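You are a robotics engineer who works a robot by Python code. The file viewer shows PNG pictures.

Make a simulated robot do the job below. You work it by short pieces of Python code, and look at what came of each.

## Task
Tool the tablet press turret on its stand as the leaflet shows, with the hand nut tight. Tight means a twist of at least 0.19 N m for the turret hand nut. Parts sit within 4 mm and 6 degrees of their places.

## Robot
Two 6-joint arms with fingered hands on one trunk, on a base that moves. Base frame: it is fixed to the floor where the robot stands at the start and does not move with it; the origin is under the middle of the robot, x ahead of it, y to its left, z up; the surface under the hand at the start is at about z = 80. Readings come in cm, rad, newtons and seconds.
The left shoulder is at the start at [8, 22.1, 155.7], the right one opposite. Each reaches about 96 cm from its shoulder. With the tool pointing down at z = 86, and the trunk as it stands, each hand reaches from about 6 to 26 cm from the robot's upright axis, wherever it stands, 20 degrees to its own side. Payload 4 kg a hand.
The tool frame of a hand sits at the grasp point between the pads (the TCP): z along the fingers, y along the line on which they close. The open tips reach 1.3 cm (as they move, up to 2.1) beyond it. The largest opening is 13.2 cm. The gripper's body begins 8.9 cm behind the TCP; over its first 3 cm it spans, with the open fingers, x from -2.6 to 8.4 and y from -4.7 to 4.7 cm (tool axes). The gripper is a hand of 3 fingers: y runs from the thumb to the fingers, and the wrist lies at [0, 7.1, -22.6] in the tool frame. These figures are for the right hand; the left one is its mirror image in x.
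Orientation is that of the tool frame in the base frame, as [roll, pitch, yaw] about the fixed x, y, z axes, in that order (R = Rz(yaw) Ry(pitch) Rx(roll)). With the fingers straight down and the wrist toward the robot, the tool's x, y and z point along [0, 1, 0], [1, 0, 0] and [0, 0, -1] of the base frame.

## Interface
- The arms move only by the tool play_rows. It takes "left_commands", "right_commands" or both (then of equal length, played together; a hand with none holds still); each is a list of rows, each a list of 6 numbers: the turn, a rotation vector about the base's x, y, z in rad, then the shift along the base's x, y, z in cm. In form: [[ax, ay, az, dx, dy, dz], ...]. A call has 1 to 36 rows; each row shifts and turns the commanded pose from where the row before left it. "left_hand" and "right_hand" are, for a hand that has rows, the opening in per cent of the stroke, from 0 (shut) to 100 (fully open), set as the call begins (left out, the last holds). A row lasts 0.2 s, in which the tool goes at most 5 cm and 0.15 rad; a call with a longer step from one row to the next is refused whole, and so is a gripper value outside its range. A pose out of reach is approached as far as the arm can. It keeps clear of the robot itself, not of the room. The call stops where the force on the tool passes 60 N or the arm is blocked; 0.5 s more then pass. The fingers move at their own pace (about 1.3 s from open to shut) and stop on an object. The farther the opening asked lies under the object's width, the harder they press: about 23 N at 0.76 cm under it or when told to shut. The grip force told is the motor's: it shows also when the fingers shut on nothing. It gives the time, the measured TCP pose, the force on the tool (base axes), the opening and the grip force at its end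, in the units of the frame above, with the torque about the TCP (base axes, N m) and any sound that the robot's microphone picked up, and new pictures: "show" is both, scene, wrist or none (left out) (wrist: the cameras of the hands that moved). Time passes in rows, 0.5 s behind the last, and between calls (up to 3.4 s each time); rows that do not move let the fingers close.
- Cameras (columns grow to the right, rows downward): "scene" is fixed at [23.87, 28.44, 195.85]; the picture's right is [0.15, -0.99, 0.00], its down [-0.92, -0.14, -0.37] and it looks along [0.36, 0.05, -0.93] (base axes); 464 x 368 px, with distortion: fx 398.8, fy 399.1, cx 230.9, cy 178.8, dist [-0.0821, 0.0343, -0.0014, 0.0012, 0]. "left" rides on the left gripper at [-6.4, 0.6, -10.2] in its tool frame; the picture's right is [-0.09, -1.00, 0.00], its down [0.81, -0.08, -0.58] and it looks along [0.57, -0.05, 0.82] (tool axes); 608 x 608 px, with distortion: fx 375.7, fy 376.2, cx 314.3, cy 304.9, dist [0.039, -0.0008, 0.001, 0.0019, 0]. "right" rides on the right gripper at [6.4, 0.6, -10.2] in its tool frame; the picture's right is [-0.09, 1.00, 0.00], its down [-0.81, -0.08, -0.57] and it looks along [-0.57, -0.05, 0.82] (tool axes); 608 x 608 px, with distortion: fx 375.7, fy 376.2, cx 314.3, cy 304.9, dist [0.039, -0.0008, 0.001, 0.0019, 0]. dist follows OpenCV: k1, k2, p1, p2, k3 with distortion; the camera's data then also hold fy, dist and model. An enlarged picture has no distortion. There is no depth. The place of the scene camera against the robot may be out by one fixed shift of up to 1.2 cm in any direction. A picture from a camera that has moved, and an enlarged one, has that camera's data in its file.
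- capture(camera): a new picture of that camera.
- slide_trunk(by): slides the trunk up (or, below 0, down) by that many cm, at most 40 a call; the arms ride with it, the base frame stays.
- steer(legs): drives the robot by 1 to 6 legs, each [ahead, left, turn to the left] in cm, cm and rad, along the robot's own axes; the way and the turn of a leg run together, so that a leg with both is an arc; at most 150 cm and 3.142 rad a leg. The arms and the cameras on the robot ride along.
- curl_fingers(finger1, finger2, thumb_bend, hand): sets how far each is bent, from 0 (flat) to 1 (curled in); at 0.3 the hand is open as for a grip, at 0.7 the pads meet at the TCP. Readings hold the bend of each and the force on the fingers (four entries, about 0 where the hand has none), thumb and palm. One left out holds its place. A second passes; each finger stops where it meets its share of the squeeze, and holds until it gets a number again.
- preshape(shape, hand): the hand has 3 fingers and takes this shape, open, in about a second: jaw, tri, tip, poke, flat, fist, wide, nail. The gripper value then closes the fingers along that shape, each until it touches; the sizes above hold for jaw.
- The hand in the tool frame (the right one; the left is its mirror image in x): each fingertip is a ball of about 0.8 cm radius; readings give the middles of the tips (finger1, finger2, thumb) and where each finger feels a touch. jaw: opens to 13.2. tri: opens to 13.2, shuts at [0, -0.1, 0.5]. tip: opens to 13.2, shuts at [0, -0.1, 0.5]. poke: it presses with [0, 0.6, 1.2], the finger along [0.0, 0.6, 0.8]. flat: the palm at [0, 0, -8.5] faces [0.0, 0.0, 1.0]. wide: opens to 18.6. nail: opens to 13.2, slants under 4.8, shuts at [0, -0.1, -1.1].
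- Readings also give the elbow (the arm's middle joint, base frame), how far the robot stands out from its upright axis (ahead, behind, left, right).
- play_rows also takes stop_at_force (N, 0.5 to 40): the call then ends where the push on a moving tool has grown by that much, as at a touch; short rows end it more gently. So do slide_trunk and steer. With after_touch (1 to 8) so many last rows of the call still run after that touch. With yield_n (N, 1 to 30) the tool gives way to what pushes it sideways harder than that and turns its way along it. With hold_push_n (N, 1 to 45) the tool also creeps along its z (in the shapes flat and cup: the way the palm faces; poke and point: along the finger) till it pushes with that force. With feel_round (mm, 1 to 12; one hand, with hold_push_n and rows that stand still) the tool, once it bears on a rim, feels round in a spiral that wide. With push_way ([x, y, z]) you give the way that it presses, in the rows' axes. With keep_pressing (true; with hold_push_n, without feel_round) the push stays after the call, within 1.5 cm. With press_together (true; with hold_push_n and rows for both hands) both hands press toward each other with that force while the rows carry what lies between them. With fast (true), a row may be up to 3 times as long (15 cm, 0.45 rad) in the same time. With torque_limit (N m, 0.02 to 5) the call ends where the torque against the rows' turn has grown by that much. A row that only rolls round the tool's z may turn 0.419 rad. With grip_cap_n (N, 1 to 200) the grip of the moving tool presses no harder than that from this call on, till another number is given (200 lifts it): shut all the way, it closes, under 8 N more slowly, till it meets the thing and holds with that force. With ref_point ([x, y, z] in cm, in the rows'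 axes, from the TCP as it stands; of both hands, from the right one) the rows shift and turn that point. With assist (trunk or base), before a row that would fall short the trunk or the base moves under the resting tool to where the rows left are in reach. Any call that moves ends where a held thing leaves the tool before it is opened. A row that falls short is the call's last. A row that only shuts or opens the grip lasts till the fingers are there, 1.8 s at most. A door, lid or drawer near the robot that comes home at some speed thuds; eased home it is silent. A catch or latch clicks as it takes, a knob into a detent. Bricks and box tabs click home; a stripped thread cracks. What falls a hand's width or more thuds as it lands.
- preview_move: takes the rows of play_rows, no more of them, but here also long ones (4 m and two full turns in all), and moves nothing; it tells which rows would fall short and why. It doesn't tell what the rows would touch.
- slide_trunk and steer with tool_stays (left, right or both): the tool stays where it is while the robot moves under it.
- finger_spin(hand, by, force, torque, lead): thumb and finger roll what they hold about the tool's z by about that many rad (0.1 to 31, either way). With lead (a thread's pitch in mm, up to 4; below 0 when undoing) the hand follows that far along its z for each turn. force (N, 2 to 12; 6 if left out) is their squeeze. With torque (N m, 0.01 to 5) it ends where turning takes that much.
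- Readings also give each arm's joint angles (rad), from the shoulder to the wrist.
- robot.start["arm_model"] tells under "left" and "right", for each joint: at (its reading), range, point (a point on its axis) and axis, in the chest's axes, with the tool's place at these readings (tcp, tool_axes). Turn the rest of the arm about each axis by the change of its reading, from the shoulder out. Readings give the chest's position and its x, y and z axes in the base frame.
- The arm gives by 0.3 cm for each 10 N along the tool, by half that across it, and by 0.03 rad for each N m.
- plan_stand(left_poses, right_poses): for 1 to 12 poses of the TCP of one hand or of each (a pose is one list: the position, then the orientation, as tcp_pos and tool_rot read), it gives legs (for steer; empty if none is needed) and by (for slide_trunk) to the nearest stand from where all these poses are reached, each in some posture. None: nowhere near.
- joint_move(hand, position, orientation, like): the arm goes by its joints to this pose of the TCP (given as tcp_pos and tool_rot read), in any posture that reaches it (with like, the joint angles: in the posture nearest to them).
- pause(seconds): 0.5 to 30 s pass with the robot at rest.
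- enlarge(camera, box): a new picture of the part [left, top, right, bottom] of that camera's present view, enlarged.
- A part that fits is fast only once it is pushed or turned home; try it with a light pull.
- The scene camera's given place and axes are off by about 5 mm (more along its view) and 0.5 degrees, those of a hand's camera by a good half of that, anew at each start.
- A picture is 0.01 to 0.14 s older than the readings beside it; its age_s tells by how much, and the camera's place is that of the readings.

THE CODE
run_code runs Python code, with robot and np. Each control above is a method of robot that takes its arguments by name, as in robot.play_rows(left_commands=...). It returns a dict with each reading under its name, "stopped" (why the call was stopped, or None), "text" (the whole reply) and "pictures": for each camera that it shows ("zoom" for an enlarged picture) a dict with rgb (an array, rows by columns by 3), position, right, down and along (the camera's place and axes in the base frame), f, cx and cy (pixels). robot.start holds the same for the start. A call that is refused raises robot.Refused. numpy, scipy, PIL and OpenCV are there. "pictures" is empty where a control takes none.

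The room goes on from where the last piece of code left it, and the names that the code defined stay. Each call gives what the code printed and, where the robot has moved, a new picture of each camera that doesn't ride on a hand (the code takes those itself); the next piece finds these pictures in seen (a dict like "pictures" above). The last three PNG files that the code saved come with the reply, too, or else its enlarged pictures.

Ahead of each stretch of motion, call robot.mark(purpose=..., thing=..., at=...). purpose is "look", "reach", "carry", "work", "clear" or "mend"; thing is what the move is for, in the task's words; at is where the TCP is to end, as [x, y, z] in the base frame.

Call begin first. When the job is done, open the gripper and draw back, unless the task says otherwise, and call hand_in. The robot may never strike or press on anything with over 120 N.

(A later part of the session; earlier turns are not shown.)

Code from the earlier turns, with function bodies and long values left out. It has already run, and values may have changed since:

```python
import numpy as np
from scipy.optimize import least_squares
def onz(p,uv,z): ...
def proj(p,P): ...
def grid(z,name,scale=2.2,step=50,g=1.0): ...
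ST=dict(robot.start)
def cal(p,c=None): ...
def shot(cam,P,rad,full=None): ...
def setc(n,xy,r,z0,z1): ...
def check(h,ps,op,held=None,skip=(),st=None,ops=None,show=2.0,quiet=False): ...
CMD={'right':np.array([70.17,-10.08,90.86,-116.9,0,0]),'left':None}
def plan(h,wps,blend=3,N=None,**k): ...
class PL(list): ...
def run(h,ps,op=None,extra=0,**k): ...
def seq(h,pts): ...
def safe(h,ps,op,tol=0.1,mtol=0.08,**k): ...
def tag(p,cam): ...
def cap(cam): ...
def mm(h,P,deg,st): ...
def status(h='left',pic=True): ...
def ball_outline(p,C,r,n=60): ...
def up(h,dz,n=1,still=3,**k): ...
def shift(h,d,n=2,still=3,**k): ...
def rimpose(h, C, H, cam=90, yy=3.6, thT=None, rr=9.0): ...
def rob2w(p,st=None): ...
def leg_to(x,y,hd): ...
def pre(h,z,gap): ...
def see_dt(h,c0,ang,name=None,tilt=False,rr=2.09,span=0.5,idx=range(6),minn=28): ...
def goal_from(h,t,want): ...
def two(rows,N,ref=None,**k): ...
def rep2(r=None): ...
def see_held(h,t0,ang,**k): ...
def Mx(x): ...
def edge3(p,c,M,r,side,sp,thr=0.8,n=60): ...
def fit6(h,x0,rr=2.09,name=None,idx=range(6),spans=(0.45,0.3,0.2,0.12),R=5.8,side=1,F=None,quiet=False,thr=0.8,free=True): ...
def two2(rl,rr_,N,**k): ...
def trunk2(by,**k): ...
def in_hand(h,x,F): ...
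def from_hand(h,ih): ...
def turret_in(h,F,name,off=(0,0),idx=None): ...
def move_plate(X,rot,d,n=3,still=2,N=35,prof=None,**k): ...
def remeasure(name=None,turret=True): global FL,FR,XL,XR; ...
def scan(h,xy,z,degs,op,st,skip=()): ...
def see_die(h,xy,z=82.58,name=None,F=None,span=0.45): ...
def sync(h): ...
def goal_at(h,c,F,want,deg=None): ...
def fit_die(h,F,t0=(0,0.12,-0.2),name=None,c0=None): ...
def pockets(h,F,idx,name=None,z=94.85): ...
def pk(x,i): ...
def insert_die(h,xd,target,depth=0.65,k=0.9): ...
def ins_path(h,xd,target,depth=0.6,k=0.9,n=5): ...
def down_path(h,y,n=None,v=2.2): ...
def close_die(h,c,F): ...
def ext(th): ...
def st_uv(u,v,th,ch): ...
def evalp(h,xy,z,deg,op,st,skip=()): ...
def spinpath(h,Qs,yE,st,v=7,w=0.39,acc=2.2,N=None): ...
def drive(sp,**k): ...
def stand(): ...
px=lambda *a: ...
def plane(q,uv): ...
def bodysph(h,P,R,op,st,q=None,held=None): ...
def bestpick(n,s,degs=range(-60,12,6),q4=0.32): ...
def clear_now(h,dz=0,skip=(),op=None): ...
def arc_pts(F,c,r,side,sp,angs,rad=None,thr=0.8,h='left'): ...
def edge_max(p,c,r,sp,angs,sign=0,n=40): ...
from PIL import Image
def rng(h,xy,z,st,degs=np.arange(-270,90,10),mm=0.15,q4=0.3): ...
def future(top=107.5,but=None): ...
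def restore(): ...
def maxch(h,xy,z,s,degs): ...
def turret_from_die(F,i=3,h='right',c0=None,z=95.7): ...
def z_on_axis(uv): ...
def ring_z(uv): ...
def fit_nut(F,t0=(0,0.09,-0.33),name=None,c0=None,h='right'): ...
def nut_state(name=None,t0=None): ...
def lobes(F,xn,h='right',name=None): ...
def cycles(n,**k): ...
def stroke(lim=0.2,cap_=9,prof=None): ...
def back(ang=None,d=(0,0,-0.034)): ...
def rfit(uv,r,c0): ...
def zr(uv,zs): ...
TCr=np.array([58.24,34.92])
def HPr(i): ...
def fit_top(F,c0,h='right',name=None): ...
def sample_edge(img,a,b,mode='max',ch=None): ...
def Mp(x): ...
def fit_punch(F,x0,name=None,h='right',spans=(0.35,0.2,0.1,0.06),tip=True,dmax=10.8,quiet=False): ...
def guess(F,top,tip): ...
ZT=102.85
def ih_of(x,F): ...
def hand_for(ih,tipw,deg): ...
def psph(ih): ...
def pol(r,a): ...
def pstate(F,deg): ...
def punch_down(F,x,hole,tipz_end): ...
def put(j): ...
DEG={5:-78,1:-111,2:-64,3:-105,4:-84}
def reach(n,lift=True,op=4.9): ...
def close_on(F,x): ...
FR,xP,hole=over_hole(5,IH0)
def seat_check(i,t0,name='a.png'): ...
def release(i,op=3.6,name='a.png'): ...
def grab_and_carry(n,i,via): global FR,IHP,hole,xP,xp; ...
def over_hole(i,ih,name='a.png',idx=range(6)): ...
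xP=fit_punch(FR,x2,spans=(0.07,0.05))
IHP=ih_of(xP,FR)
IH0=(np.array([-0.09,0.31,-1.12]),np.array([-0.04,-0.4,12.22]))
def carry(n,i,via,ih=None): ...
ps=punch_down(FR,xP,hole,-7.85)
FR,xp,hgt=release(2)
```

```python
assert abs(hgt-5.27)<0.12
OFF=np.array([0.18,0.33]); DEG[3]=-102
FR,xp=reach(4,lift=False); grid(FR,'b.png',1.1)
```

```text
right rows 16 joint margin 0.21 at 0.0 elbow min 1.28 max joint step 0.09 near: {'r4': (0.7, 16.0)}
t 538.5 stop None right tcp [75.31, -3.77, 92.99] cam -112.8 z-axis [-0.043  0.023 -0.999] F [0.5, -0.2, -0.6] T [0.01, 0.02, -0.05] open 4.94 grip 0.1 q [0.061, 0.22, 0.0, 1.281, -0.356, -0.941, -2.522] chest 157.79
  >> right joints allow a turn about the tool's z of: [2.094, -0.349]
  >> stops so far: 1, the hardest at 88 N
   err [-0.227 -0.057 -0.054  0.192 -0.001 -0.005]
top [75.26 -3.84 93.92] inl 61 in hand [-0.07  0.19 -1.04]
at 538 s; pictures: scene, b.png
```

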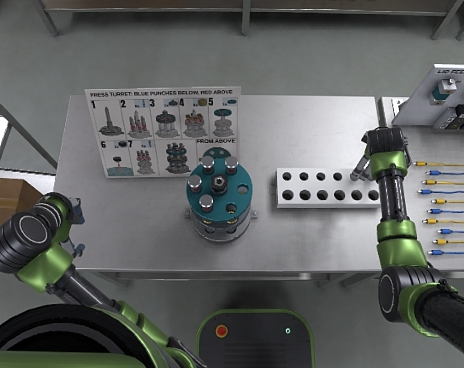

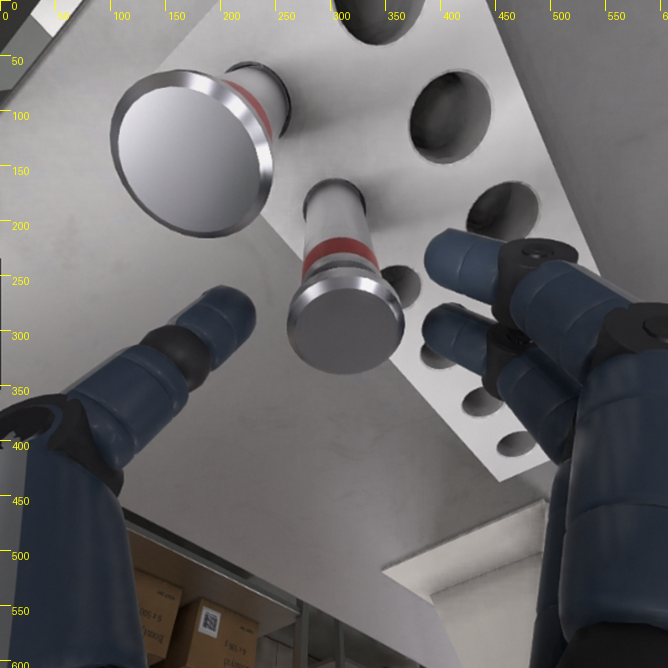

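```python
grab_and_carry(4,3,[(68.5,10,99),np.r_[pol(10.8,-72),104.7],np.r_[pol(6.7,-79),104.5]])
```

```text
corr [ 0.092 -0.063 -0.041  0.     0.002  0.005]
t 540.4 stop None right tcp [75.47, -3.96, 92.79] cam -112.8 z-axis [-0.056  0.021 -0.998] F [-0.8, -0.4, -1.9] T [-0.01, -0.02, -0.01] open 2.06 grip 13.1 q [0.065, 0.23, 0.0, 1.267, -0.353, -0.946, -2.527] chest 157.92
  >> right joints allow a turn about the tool's z of: [2.094, -0.349]
  >> stops so far: 1, the hardest at 88 N
   err [-0.159 -0.184 -0.213  0.181 -0.005  0.003]
[5.4, 6.0, 0.0, 0.0, 9.9, 0.0] [[1.22, 1.61, 0.42], [-1.22, 1.71, 0.5], [0.01, -1.56, 0.16]]
top [75.26 -3.88 93.97] inl 63 in hand [-0.09  0.33 -1.15]
right rows 15 joint margin 0.22 at 13.0 elbow min 1.41 max joint step 0.09 near: {'rack': (0.57, 0.0), 'tealT': (0.72, 15.0), 'nutT': (2.49, 15.0)}
t 545.1 stop None right tcp [59.13, 29.06, 116.02] cam -101.8 z-axis [-0.046  0.007 -0.999] F [0.9, -0.6, -5.8] T [0.02, -0.01, -0.01] open 1.93 grip 13.2 q [-0.737, 0.321, 0.0, 1.827, -0.585, -1.773, -2.278] chest 157.76
  >> right joints allow a turn about the tool's z of: [0.349, -0.698]
  >> stops so far: 1, the hardest at 88 N
   err [-0.174  0.015  0.196  0.181 -0.008 -0.005]
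top [ 58.87  29.16 117.09] tilt [-0.012  0.004] tip [ 58.82  29.   103.73] | in hand [-0.11  0.29 -1.13] [ 0.03 -0.33 12.21] inl ['c45/46', 'c14/14', 's16/16', 's17/18']
top [ 58.87  29.16 117.1 ] tilt [-0.011  0.003] tip [ 58.83  29.01 103.74] | in hand [-0.11  0.29 -1.14] [ 0.02 -0.33 12.21] inl ['c46/46', 'c13/14', 's17/17', 's17/18', 'c16/16']
right centre [ 58.19  35.05 102.8 ] ang 38.23 tilt [-0. -0.] r 1.516 inl [1, 2, 7, 60, 36, 41] | in hand [-5.77  1.48 13.22] [0.002 0.048]
hole [ 59.02  29.31 102.8 ] tip->hole [ 0.19  0.3  -0.94] top->hole [0.15 0.15]
at 545 s; pictures: scene, a.png
```

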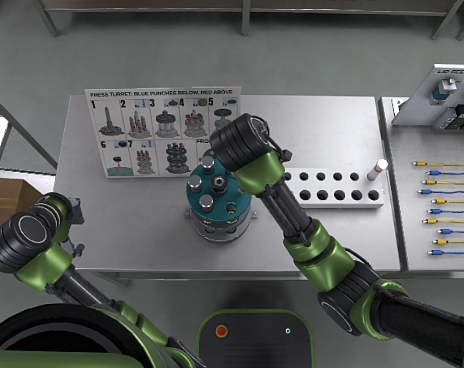

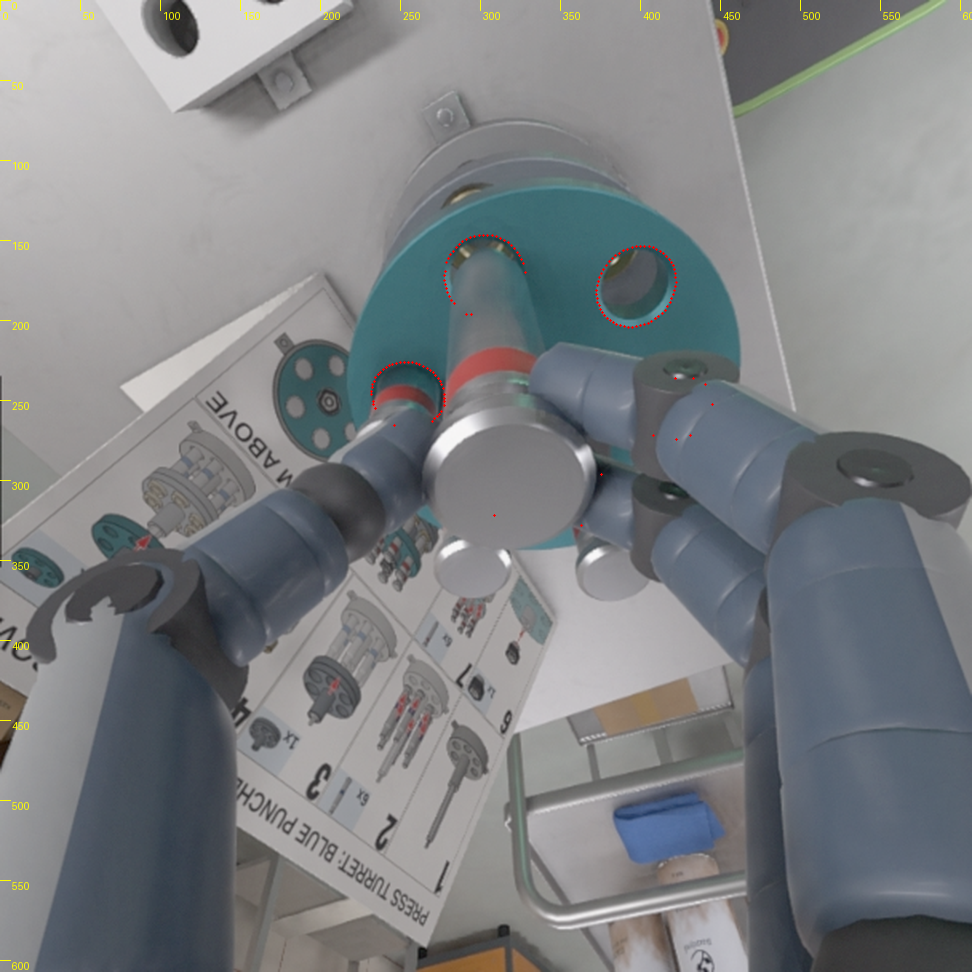

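```python
ps=punch_down(FR,xP,hole,-8.05); check('right',ps,2.0,show=1.5); check('right',PL(ps[-2:]),3.6,show=1.5)
r=run('right',ps,stop_at_force=4); print(ST['right_finger forces'])
FR,xp,hgt=seat_check(3,IHP[0],'b.png'); assert hgt<5.8
FR,xp,hgt=release(3)
```

```text
corr [ 0.151  0.166 -0.     0.     0.011 -0.003] down 8.99
right rows 20 joint margin 0.23 at 0.0 elbow min 1.67 max joint step 0.01 near: {'nutT': (1.27, 17.3)}
right rows 1 joint margin 0.44 at 0.0 elbow min 1.67 max joint step 0.01 near: {'nutT': (1.27, 0.0)}
t 549.5 stop None right tcp [59.36, 29.13, 107.0] cam -101.8 z-axis [-0.045  0.021 -0.999] F [0.0, 0.1, -4.3] T [0.0, 0.0, -0.02] open 1.86 grip 13.2 q [-0.731, 0.239, 0.0, 1.667, -0.562, -1.559, -2.142] chest 157.76
  >> right joints allow a turn about the tool's z of: [0.698, -0.873]
  >> stops so far: 1, the hardest at 88 N
   err [-0.094 -0.081  0.162  0.201 -0.005 -0.003]
[4.9, 7.5, 0.1, 0.0, 9.4, 0.0]
top [ 59.16  29.19 108.26] inl 68 in hand [-0.08  0.26 -1.16]
top over teal 5.31 teal [ 58.39  35.25 102.95  38.41  -0.    -0.     1.74]
t 551.6 stop None right tcp [59.47, 28.9, 111.11] cam -101.8 z-axis [-0.043  0.021 -0.999] F [-0.5, 0.5, 0.8] T [-0.05, 0.03, -0.01] open 3.42 grip 0.1 q [-0.728, 0.267, 0.0, 1.751, -0.564, -1.651, -2.203] chest 157.88
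  >> right joints allow a turn about the tool's z of: [0.524, -0.698]
  >> stops so far: 1, the hardest at 88 N
   err [ 0.016 -0.311  0.11   0.201 -0.004 -0.005]
[]
top [ 59.07  29.23 108.06] inl 71 in hand [-0.28  0.25  2.99]
top over teal 5.24 teal [ 58.46  35.19 102.83  38.38   0.    -0.     1.83]
at 552 s; pictures: scene, b.png, a.png
```

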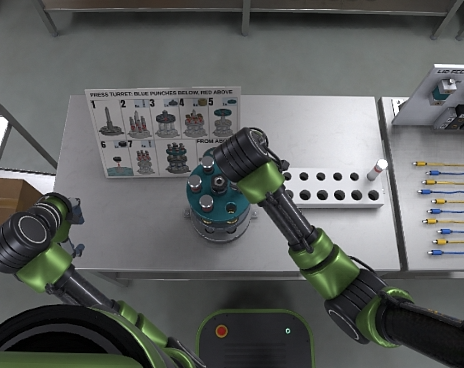

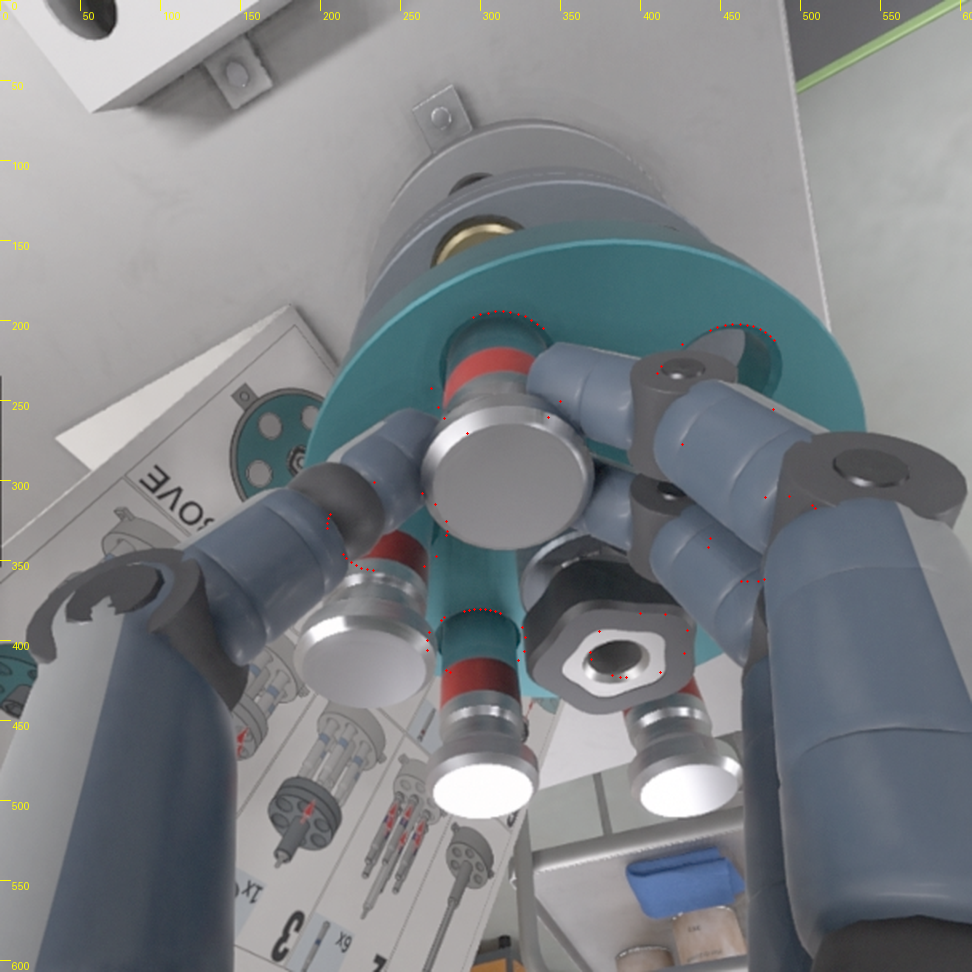

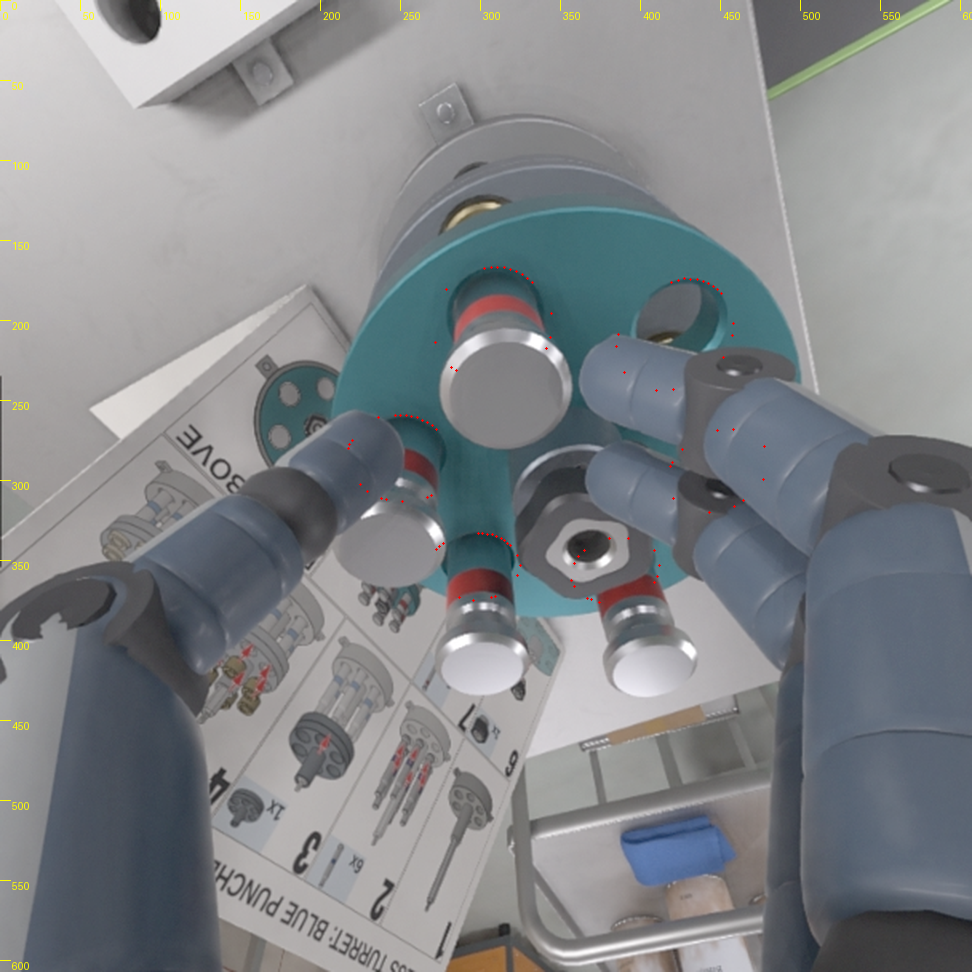

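```python
zs=[fit_top(FR,np.r_[HPr(j)+[0,0.05],108.1])[2] for j in (3,1,0)]; print(zs)
assert max(zs)-min(zs)<0.25
FR,xp=reach(5,lift=False); grid(FR,'b.png',1.1)
```

```text
top [ 59.07  29.23 108.06] inl 72 in hand [-0.28  0.25  2.99]
top [ 62.74  38.57 108.08] inl 72 in hand [-10.17  -1.45   3.02]
top [ 57.36  40.72 108.06] inl 71 in hand [-11.18   4.25   3.31]
[np.float64(108.0648495943603), np.float64(108.08080197443891), np.float64(108.0629149554853)]
right rows 17 joint margin 0.35 at 2.0 elbow min 1.24 max joint step 0.1 near: {'r5': (0.71, 17.0)}
t 556.3 stop None right tcp [76.27, -9.08, 93.15] cam -114.8 z-axis [-0.047  0.022 -0.999] F [0.4, 0.7, -0.3] T [0.02, 0.02, -0.02] open 4.82 grip 0.0 q [0.169, 0.248, 0.0, 1.248, -0.314, -0.913, -2.606] chest 157.87
  >> right joints allow a turn about the tool's z of: [1.92, -0.175]
  >> stops so far: 1, the hardest at 88 N
   err [-0.043 -0.232  0.106  0.179 -0.004  0.   ]
top [75.88 -8.95 94.02] inl 62 in hand [-0.01  0.4  -0.9 ]
at 556 s; pictures: scene, b.png
```

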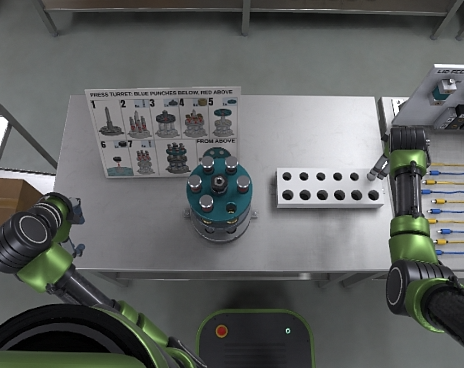

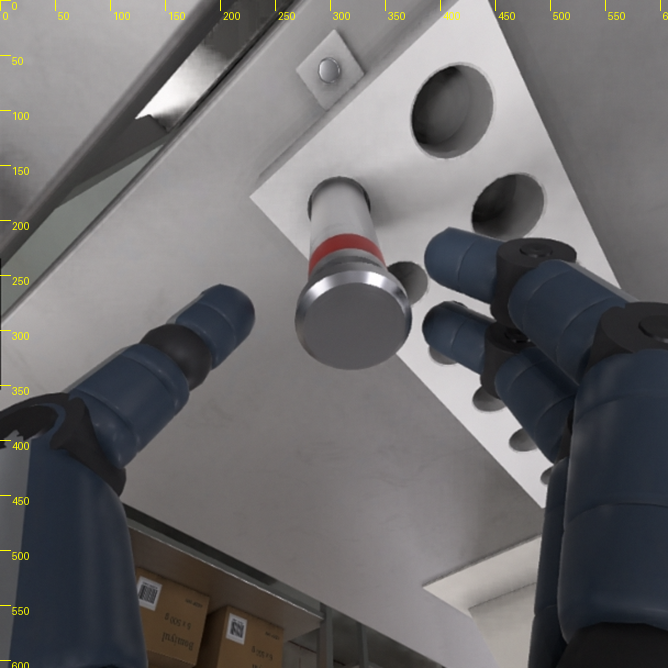

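```python
DEG[4]=-85
grab_and_carry(5,4,[(66,9,99.5),np.r_[pol(11.5,-108),104.7],np.r_[pol(6.9,-137),104.5]])
```

```text
corr [-0.128 -0.018 -0.172  0.     0.007  0.002]
t 558.0 stop None right tcp [76.15, -8.88, 92.86] cam -114.8 z-axis [-0.049  0.029 -0.998] F [-0.8, 0.2, -1.4] T [0.0, -0.05, 0.0] open 1.84 grip 12.9 q [0.171, 0.243, 0.0, 1.25, -0.304, -0.911, -2.609] chest 157.79
  >> right joints allow a turn about the tool's z of: [1.92, -0.175]
  >> stops so far: 1, the hardest at 88 N
   err [-0.035 -0.014 -0.012  0.246 -0.003  0.   ]
[5.5, 6.2, 0.0, 0.0, 10.6, 0.0] [[1.16, 1.56, 0.48], [-1.19, 1.53, 0.48], [-0.01, -1.61, 0.29]]
top [75.76 -8.85 94.06] inl 59 in hand [ 0.    0.26 -1.15]
right rows 18 joint margin 0.23 at 14.0 elbow min 1.39 max joint step 0.09 near: {'rack': (0.36, 0.0), 'tealT': (0.72, 18.0), 'nutT': (2.45, 18.0)}
t 563.2 stop None right tcp [53.91, 31.18, 115.97] cam -84.9 z-axis [-0.05  -0.004 -0.999] F [-0.7, -0.3, -5.9] T [0.0, 0.0, -0.01] open 1.83 grip 13.0 q [-0.838, 0.253, 0.0, 1.925, -0.497, -1.717, -2.433] chest 157.84
  >> right joints allow a turn about the tool's z of: [0.524, -0.524]
  >> stops so far: 1, the hardest at 88 N
   err [-0.034 -0.082  0.146  0.146 -0.003 -0.003]
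top [ 53.61  31.06 117.3 ] tilt [0.011 0.009] tip [ 53.49  31.2  103.94] | in hand [ 0.08  0.23 -1.28] [-0.06 -0.32 12.06] inl ['c35/47', 'c13/13', 's17/17', 's18/18']
top [ 53.61  31.1  117.2 ] tilt [0.007 0.009] tip [ 53.49  31.19 103.84] | in hand [ 0.03  0.23 -1.18] [-0.06 -0.32 12.16] inl ['c36/48', 'c13/13', 's17/17', 's18/18', 'c16/16']
right centre [ 58.17  35.01 102.92] ang 38.41 tilt [ 0. -0.] r 1.519 inl [32, 10, 8, 44, 35, 40] | in hand [-3.43 -5.37 12.84] [-0.001  0.05 ]
hole [ 53.63  31.4  102.92] tip->hole [ 0.14  0.21 -0.92] top->hole [0.02 0.3 ]
at 563 s; pictures: scene, a.png
```

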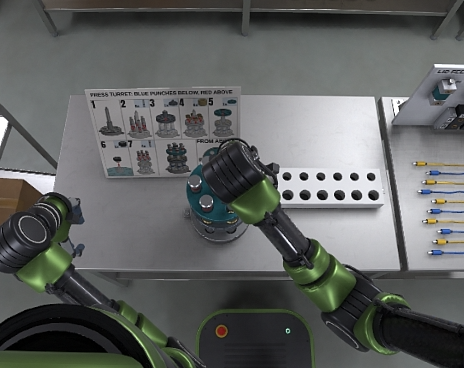

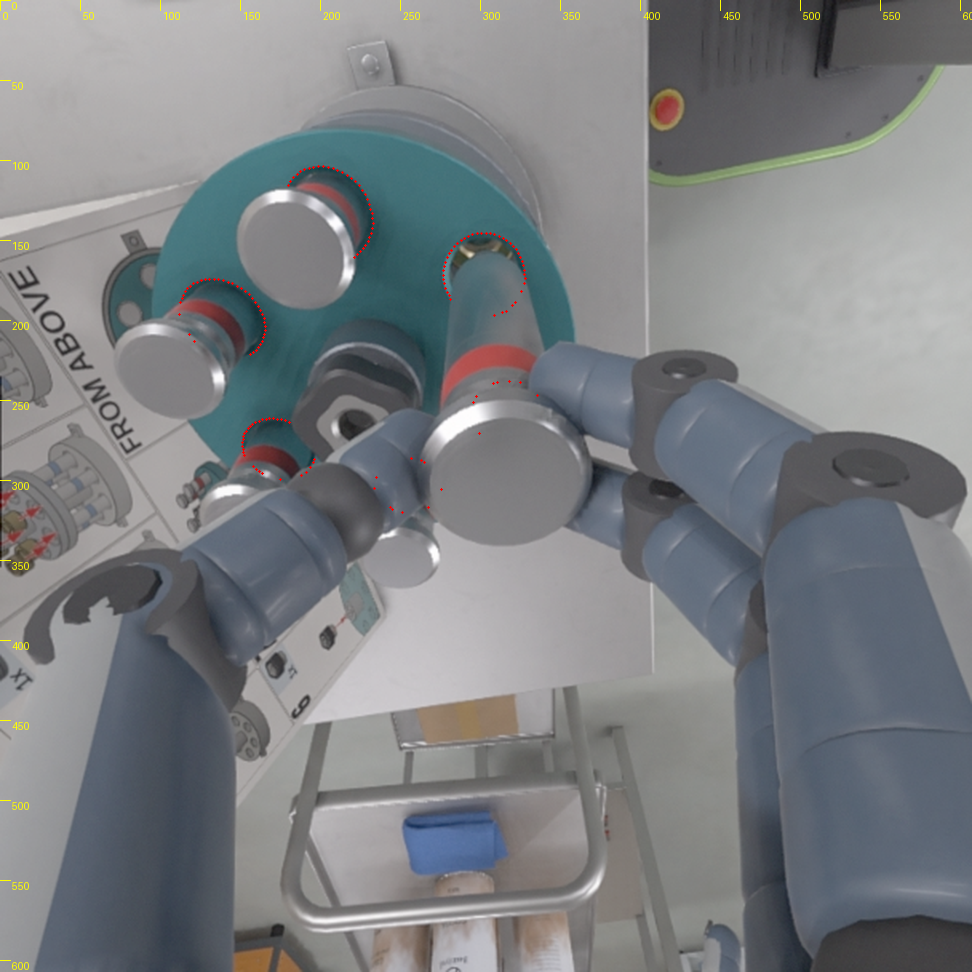

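```python
x0=xP.copy(); x0[:3]=FR['tcp']+FR['Rt']@np.array([-0.01,0.23,-1.12]); xP=fit_punch(FR,x0,spans=(0.06,0.05,0.04)); IHP=ih_of(xP,FR)
ps=punch_down(FR,xP,hole,-7.88); check('right',ps,2.0,show=1.5); check('right',PL(ps[-2:]),3.6,show=1.5)
r=run('right',ps,stop_at_force=4); print(ST['right_finger forces'])
FR=cap('right'); grid(FR,'b.png',1.3); xp=fit_top(FR,FR['tcp']+FR['Rt']@IHP[0]); x3=fit_top(FR,np.r_[HPr(3)+[0,0.05],108.1]); print('above neighbour',xp[2]-x3[2])
```

```text
top [ 53.61  31.12 117.17] tilt [0.006 0.009] tip [ 53.49  31.2  103.81] | in hand [ 0.02  0.23 -1.15] [-0.06 -0.33 12.2 ] inl ['c48/48', 'c14/14', 's17/17', 's17/18', 'c16/16']
corr [ 0.027  0.279  0.002  0.    -0.006 -0.009] down 8.77
right rows 20 joint margin 0.29 at 0.0 elbow min 1.76 max joint step 0.01 near: {'nutT': (0.21, 20.0), 'R3': (0.56, 20.0), 'Rt3': (0.74, 20.0), 'tealTh': (1.38, 20.0)}
right rows 1 joint margin 0.49 at 0.0 elbow min 1.76 max joint step 0.01 near: {'nutT': (0.08, 1.0), 'R3': (0.41, 1.0), 'Rt3': (0.65, 0.7), 'tealTh': (1.0, 1.0)}
t 567.6 stop None right tcp [53.82, 31.31, 107.26] cam -84.7 z-axis [-0.04  -0.013 -0.999] F [1.9, 0.8, -4.1] T [-0.03, -0.09, -0.01] open 1.81 grip 13.6 q [-0.848, 0.171, 0.0, 1.761, -0.511, -1.501, -2.311] chest 157.84
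  >> right joints allow a turn about the tool's z of: [0.873, -0.524]
  >> stops so far: 1, the hardest at 88 N
   err [-0.151 -0.231  0.206  0.249 -0.006 -0.005]
[5.9, 7.8, 0.0, 0.0, 11.4, 0.0]
top [ 53.63  31.17 108.28] inl 69 in hand [ 0.05  0.16 -1.18]
top [ 59.01  29.2  108.07] inl 60 in hand [ 2.49 -5.03 -1.14]
above neighbour 0.2132984233902988
at 568 s; pictures: scene, b.png
```

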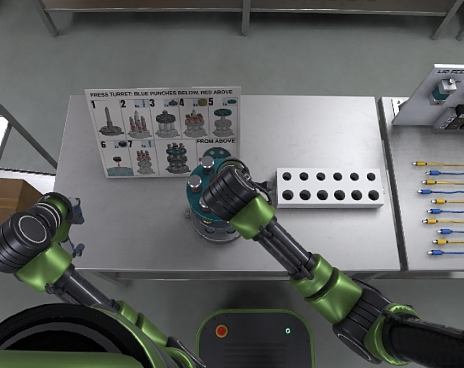

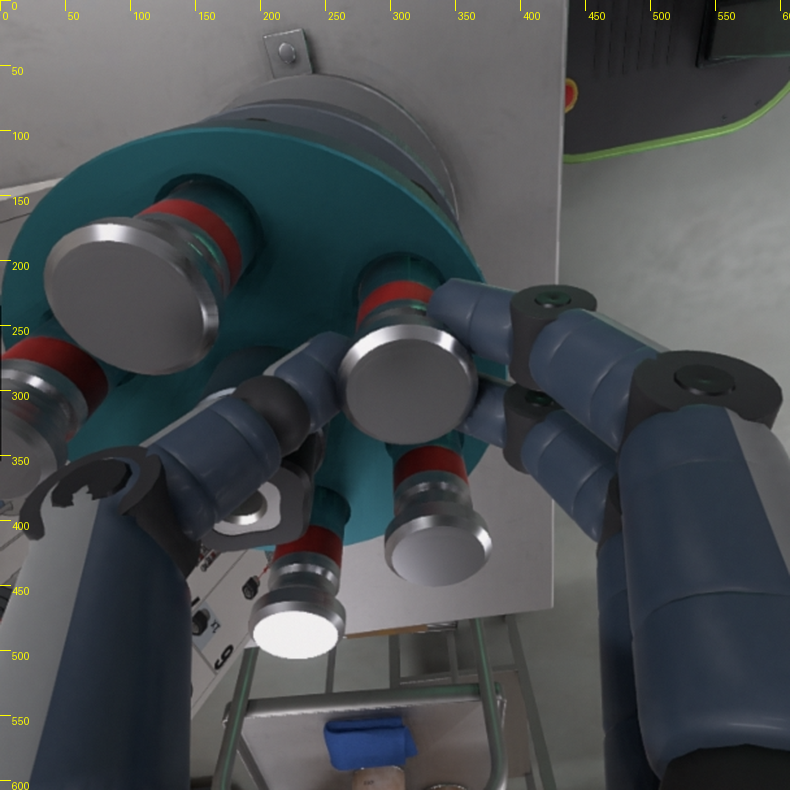

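```python
c=CMD['right'].copy(); robot.mark(purpose='clear',thing='red punch',at=[float(c[0]),float(c[1]),112.5])
dz=112.5-c[2]; ps=seq('right',[c,c+[0,0,0.12*dz,0,0,0],c+[0,0,0.35*dz,0,0,0],c+[0,0,0.7*dz,0,0,0],c+[0,0,dz,0,0,0]]); r=run('right',ps,3.5); put(4); print([l for l in r['text'].split('\n') if 'sound' in l])
FR=cap('right'); grid(FR,'a.png',1.5)
zs=[fit_top(FR,np.r_[HPr(j),108.1])[2] for j in (4,3,2)]; print(zs)
```

```text
t 569.9 stop None right tcp [53.96, 31.39, 112.58] cam -84.9 z-axis [-0.04  -0.012 -0.999] F [-0.1, 0.3, 0.1] T [0.01, -0.03, 0.02] open 3.59 grip 0.1 q [-0.845, 0.22, 0.0, 1.861, -0.506, -1.632, -2.384] chest 157.83
  >> right joints allow a turn about the tool's z of: [0.698, -0.524]
  >> stops so far: 1, the hardest at 88 N
   err [-0.011 -0.151  0.08   0.136 -0.005 -0.005]
[]
top [ 53.61  31.39 108.09] inl 71 in hand [-0.12  0.    4.43]
top [ 59.01  29.26 108.09] inl 67 in hand [ 2.49 -5.18  4.24]
top [ 63.54  32.8  108.1 ] inl 66 in hand [ -0.62 -10.01   3.99]
[np.float64(108.09350907960001), np.float64(108.08917019601829), np.float64(108.10123272890561)]
at 570 s; pictures: scene, a.png
```

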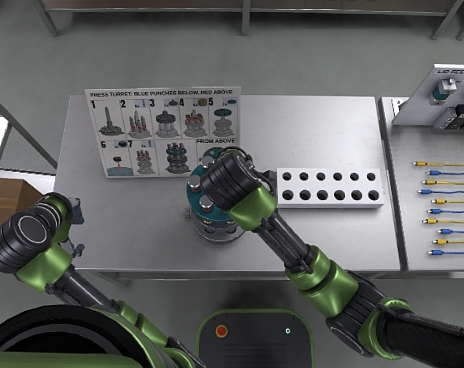

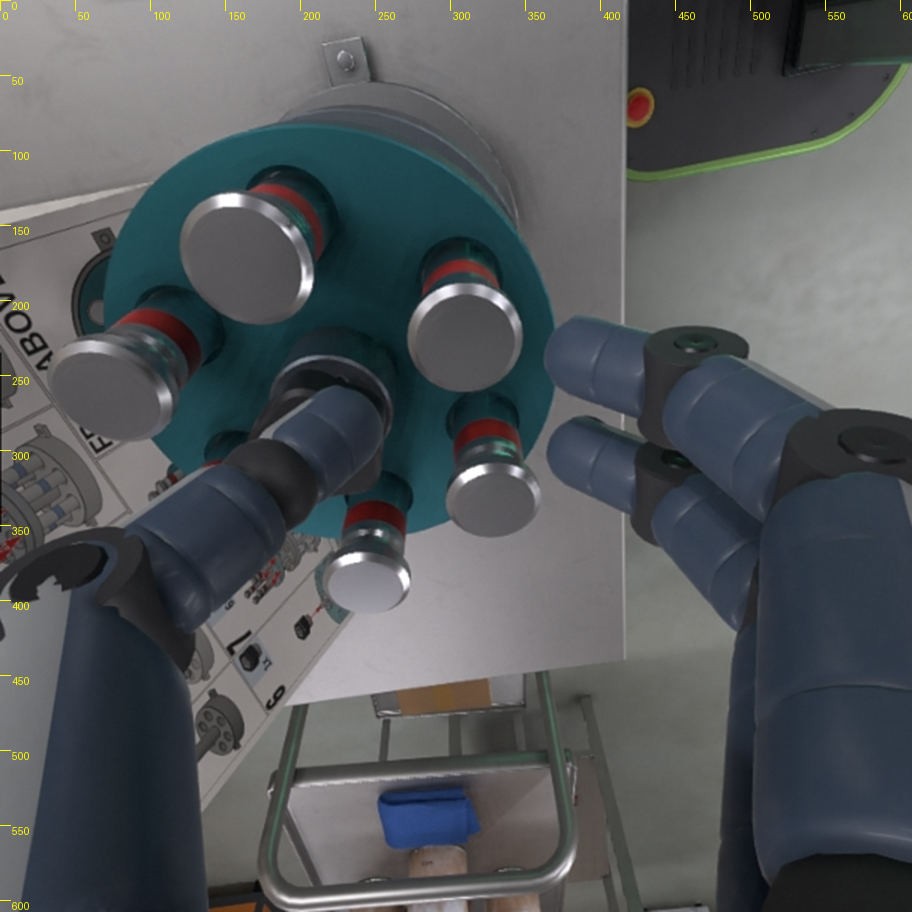

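```python
c=CMD['right'].copy(); ps=plan('right',[[c[0]-0.5,c[1]-6,114,-92,0,0],[52,3,113,-105,0,0]],blend=4,v=4.5,acc=1.2); safe('right',ps,10)
robot.mark(purpose='clear',thing='tablet press turret',at=[52,3,113])
r=run('right',ps,10)
p=shot('scene',np.r_[TCr,100],12); Image.fromarray(p['rgb']).resize((1044,828),Image.LANCZOS).save('a.png')
FR=cap('right'); u=proj(cal(FR),np.array([np.r_[TCr,96]]))[0]; print(u)
pr=tag(robot.enlarge(camera='right',box=[int(max(0,u[0]-150)),int(max(0,u[1]-150)),int(min(607,u[0]+150)),int(min(607,u[1]+150))])['pictures']['zoom'],'right'); Image.fromarray((255*(pr['rgb']/255.)**0.8).astype(np.uint8)).rotate(180).resize((950,950),Image.LANCZOS).save('b.png')
FL=cap('left'); u=proj(cal(FL),np.array([np.r_[TCr,97]]))[0]
pl=tag(robot.enlarge(camera='left',box=[int(u[0]-140),int(u[1]-140),int(u[0]+140),int(min(607,u[1]+140))])['pictures']['zoom'],'left'); Image.fromarray((255*(pl['rgb']/255.)**0.8).astype(np.uint8)).rotate(180).resize((950,950),Image.LANCZOS).save('c.png')
```

```text
right rows 10 joint margin 0.13 at 10.0 elbow min 1.86 max joint step 0.11 near: {}
t 572.8 stop None right tcp [51.76, 2.81, 112.9] cam -105.0 z-axis [-0.001 -0.003 -1.   ] F [-0.1, -0.3, 0.3] T [0.02, 0.02, 0.01] open 9.97 grip 0.1 q [-0.311, -0.309, 0.0, 2.429, -0.44, -1.562, -2.545] chest 157.9
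  >> right joints allow a turn about the tool's z of: [0.698, -0.349]
  >> stops so far: 1, the hardest at 88 N
   err [-0.24  -0.19  -0.1    0.034 -0.003  0.001]
[355.542 445.376]
at 573 s; pictures: scene, a.png, b.png, c.png
```

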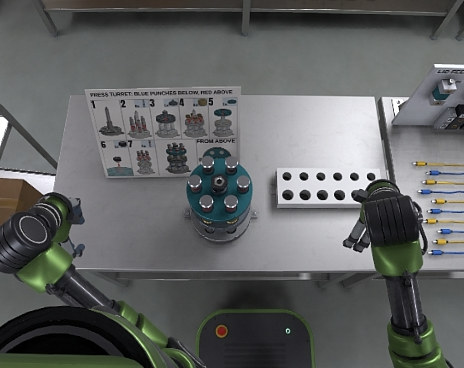

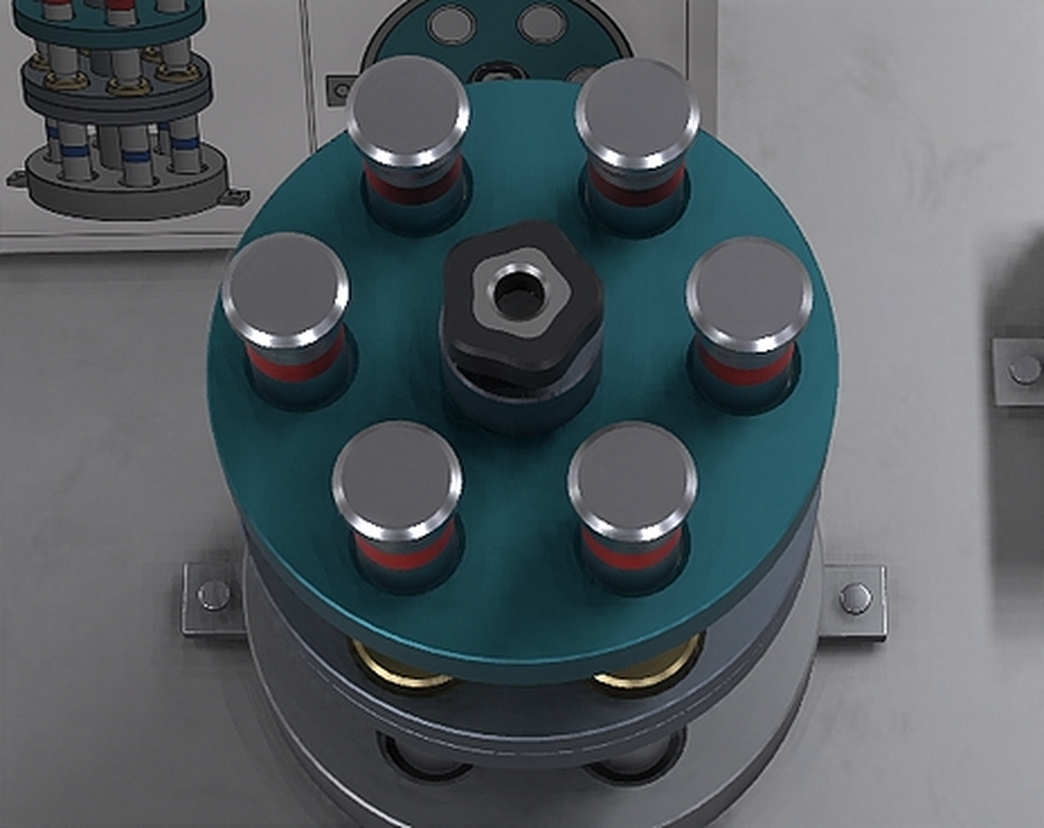

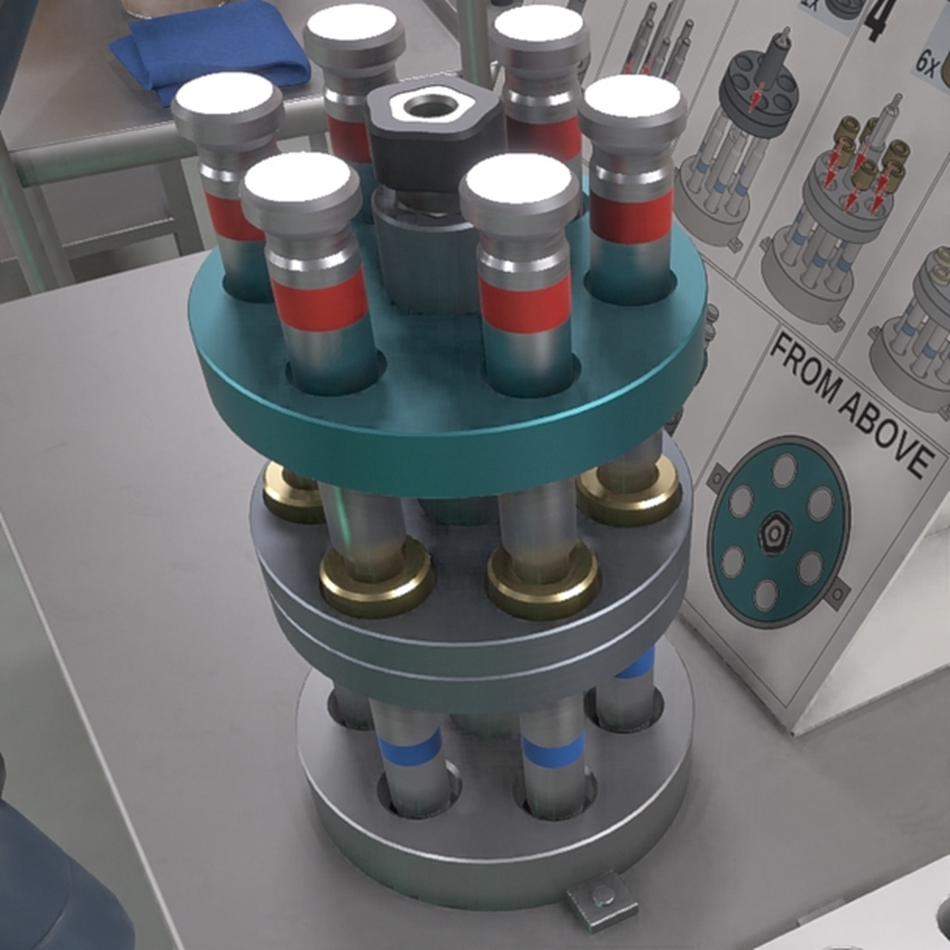

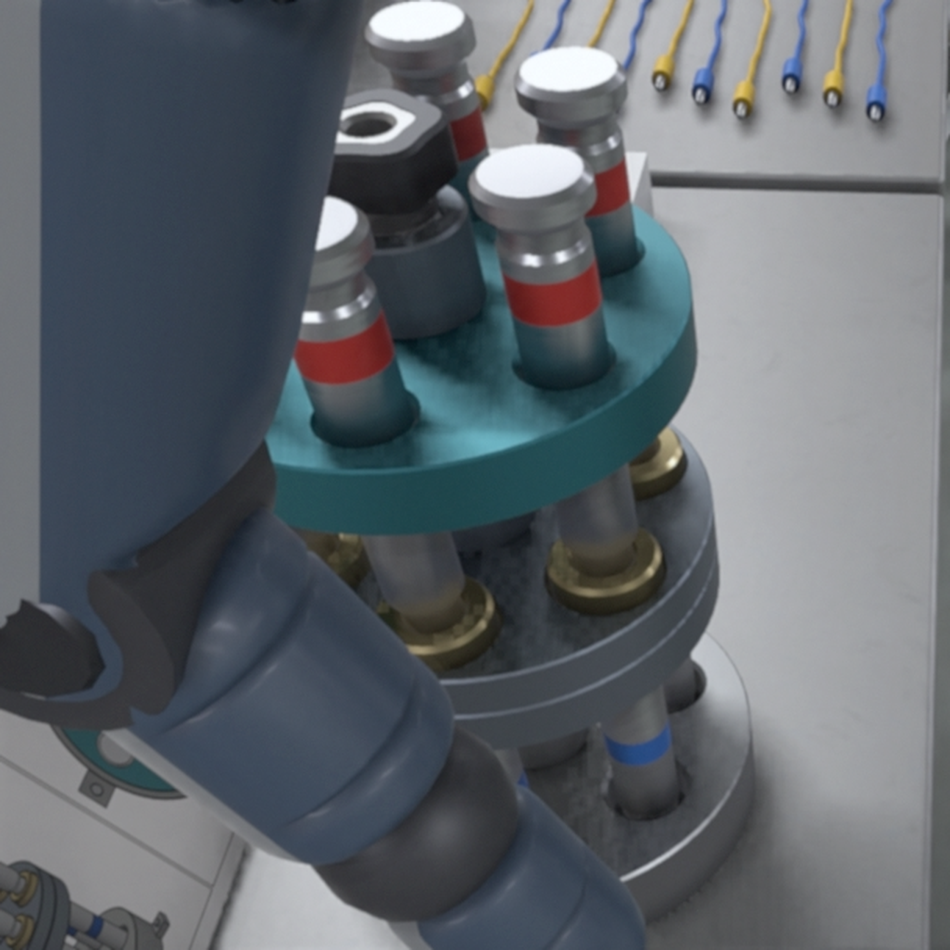

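```python
FS=cap('scene'); p=shot('scene',np.r_[TCr,107.8],3,FS); q=cal(p)
uv=edge3(p,np.r_[TCr,107.8],np.eye(3),0.8,1,0.3,0.8,72); P=onz(q,uv,107.8)[:,:2]; s=least_squares(lambda x:np.linalg.norm(P-x,axis=1)-0.8,TCr,loss='cauchy',f_scale=0.03); print(s.x)
print('lobes now',lobes(FS,np.r_[s.x,107.8],h='scene'),'at tightening -8.3'); print(ST['left_opening'],ST['right_opening'])
```

```text
[58.223 34.813]
lobes now (np.float64(-8.189315375616344), np.float64(0.08129686649979999), np.float64(1.1909057813432877)) at tightening -8.3
4.06 9.97
at 573 s; pictures: 1563_zoom.png, 1564_zoom.png
```

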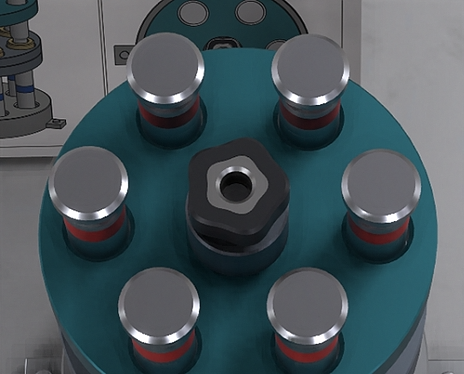

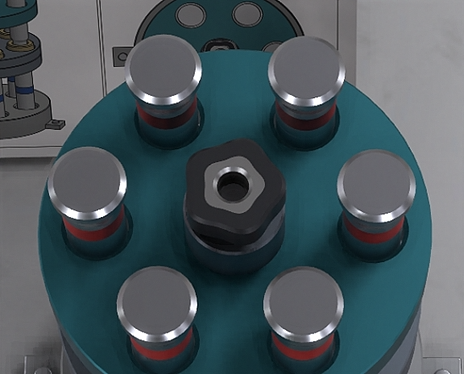

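Request:
hand_in()

```text
Handed in.
```

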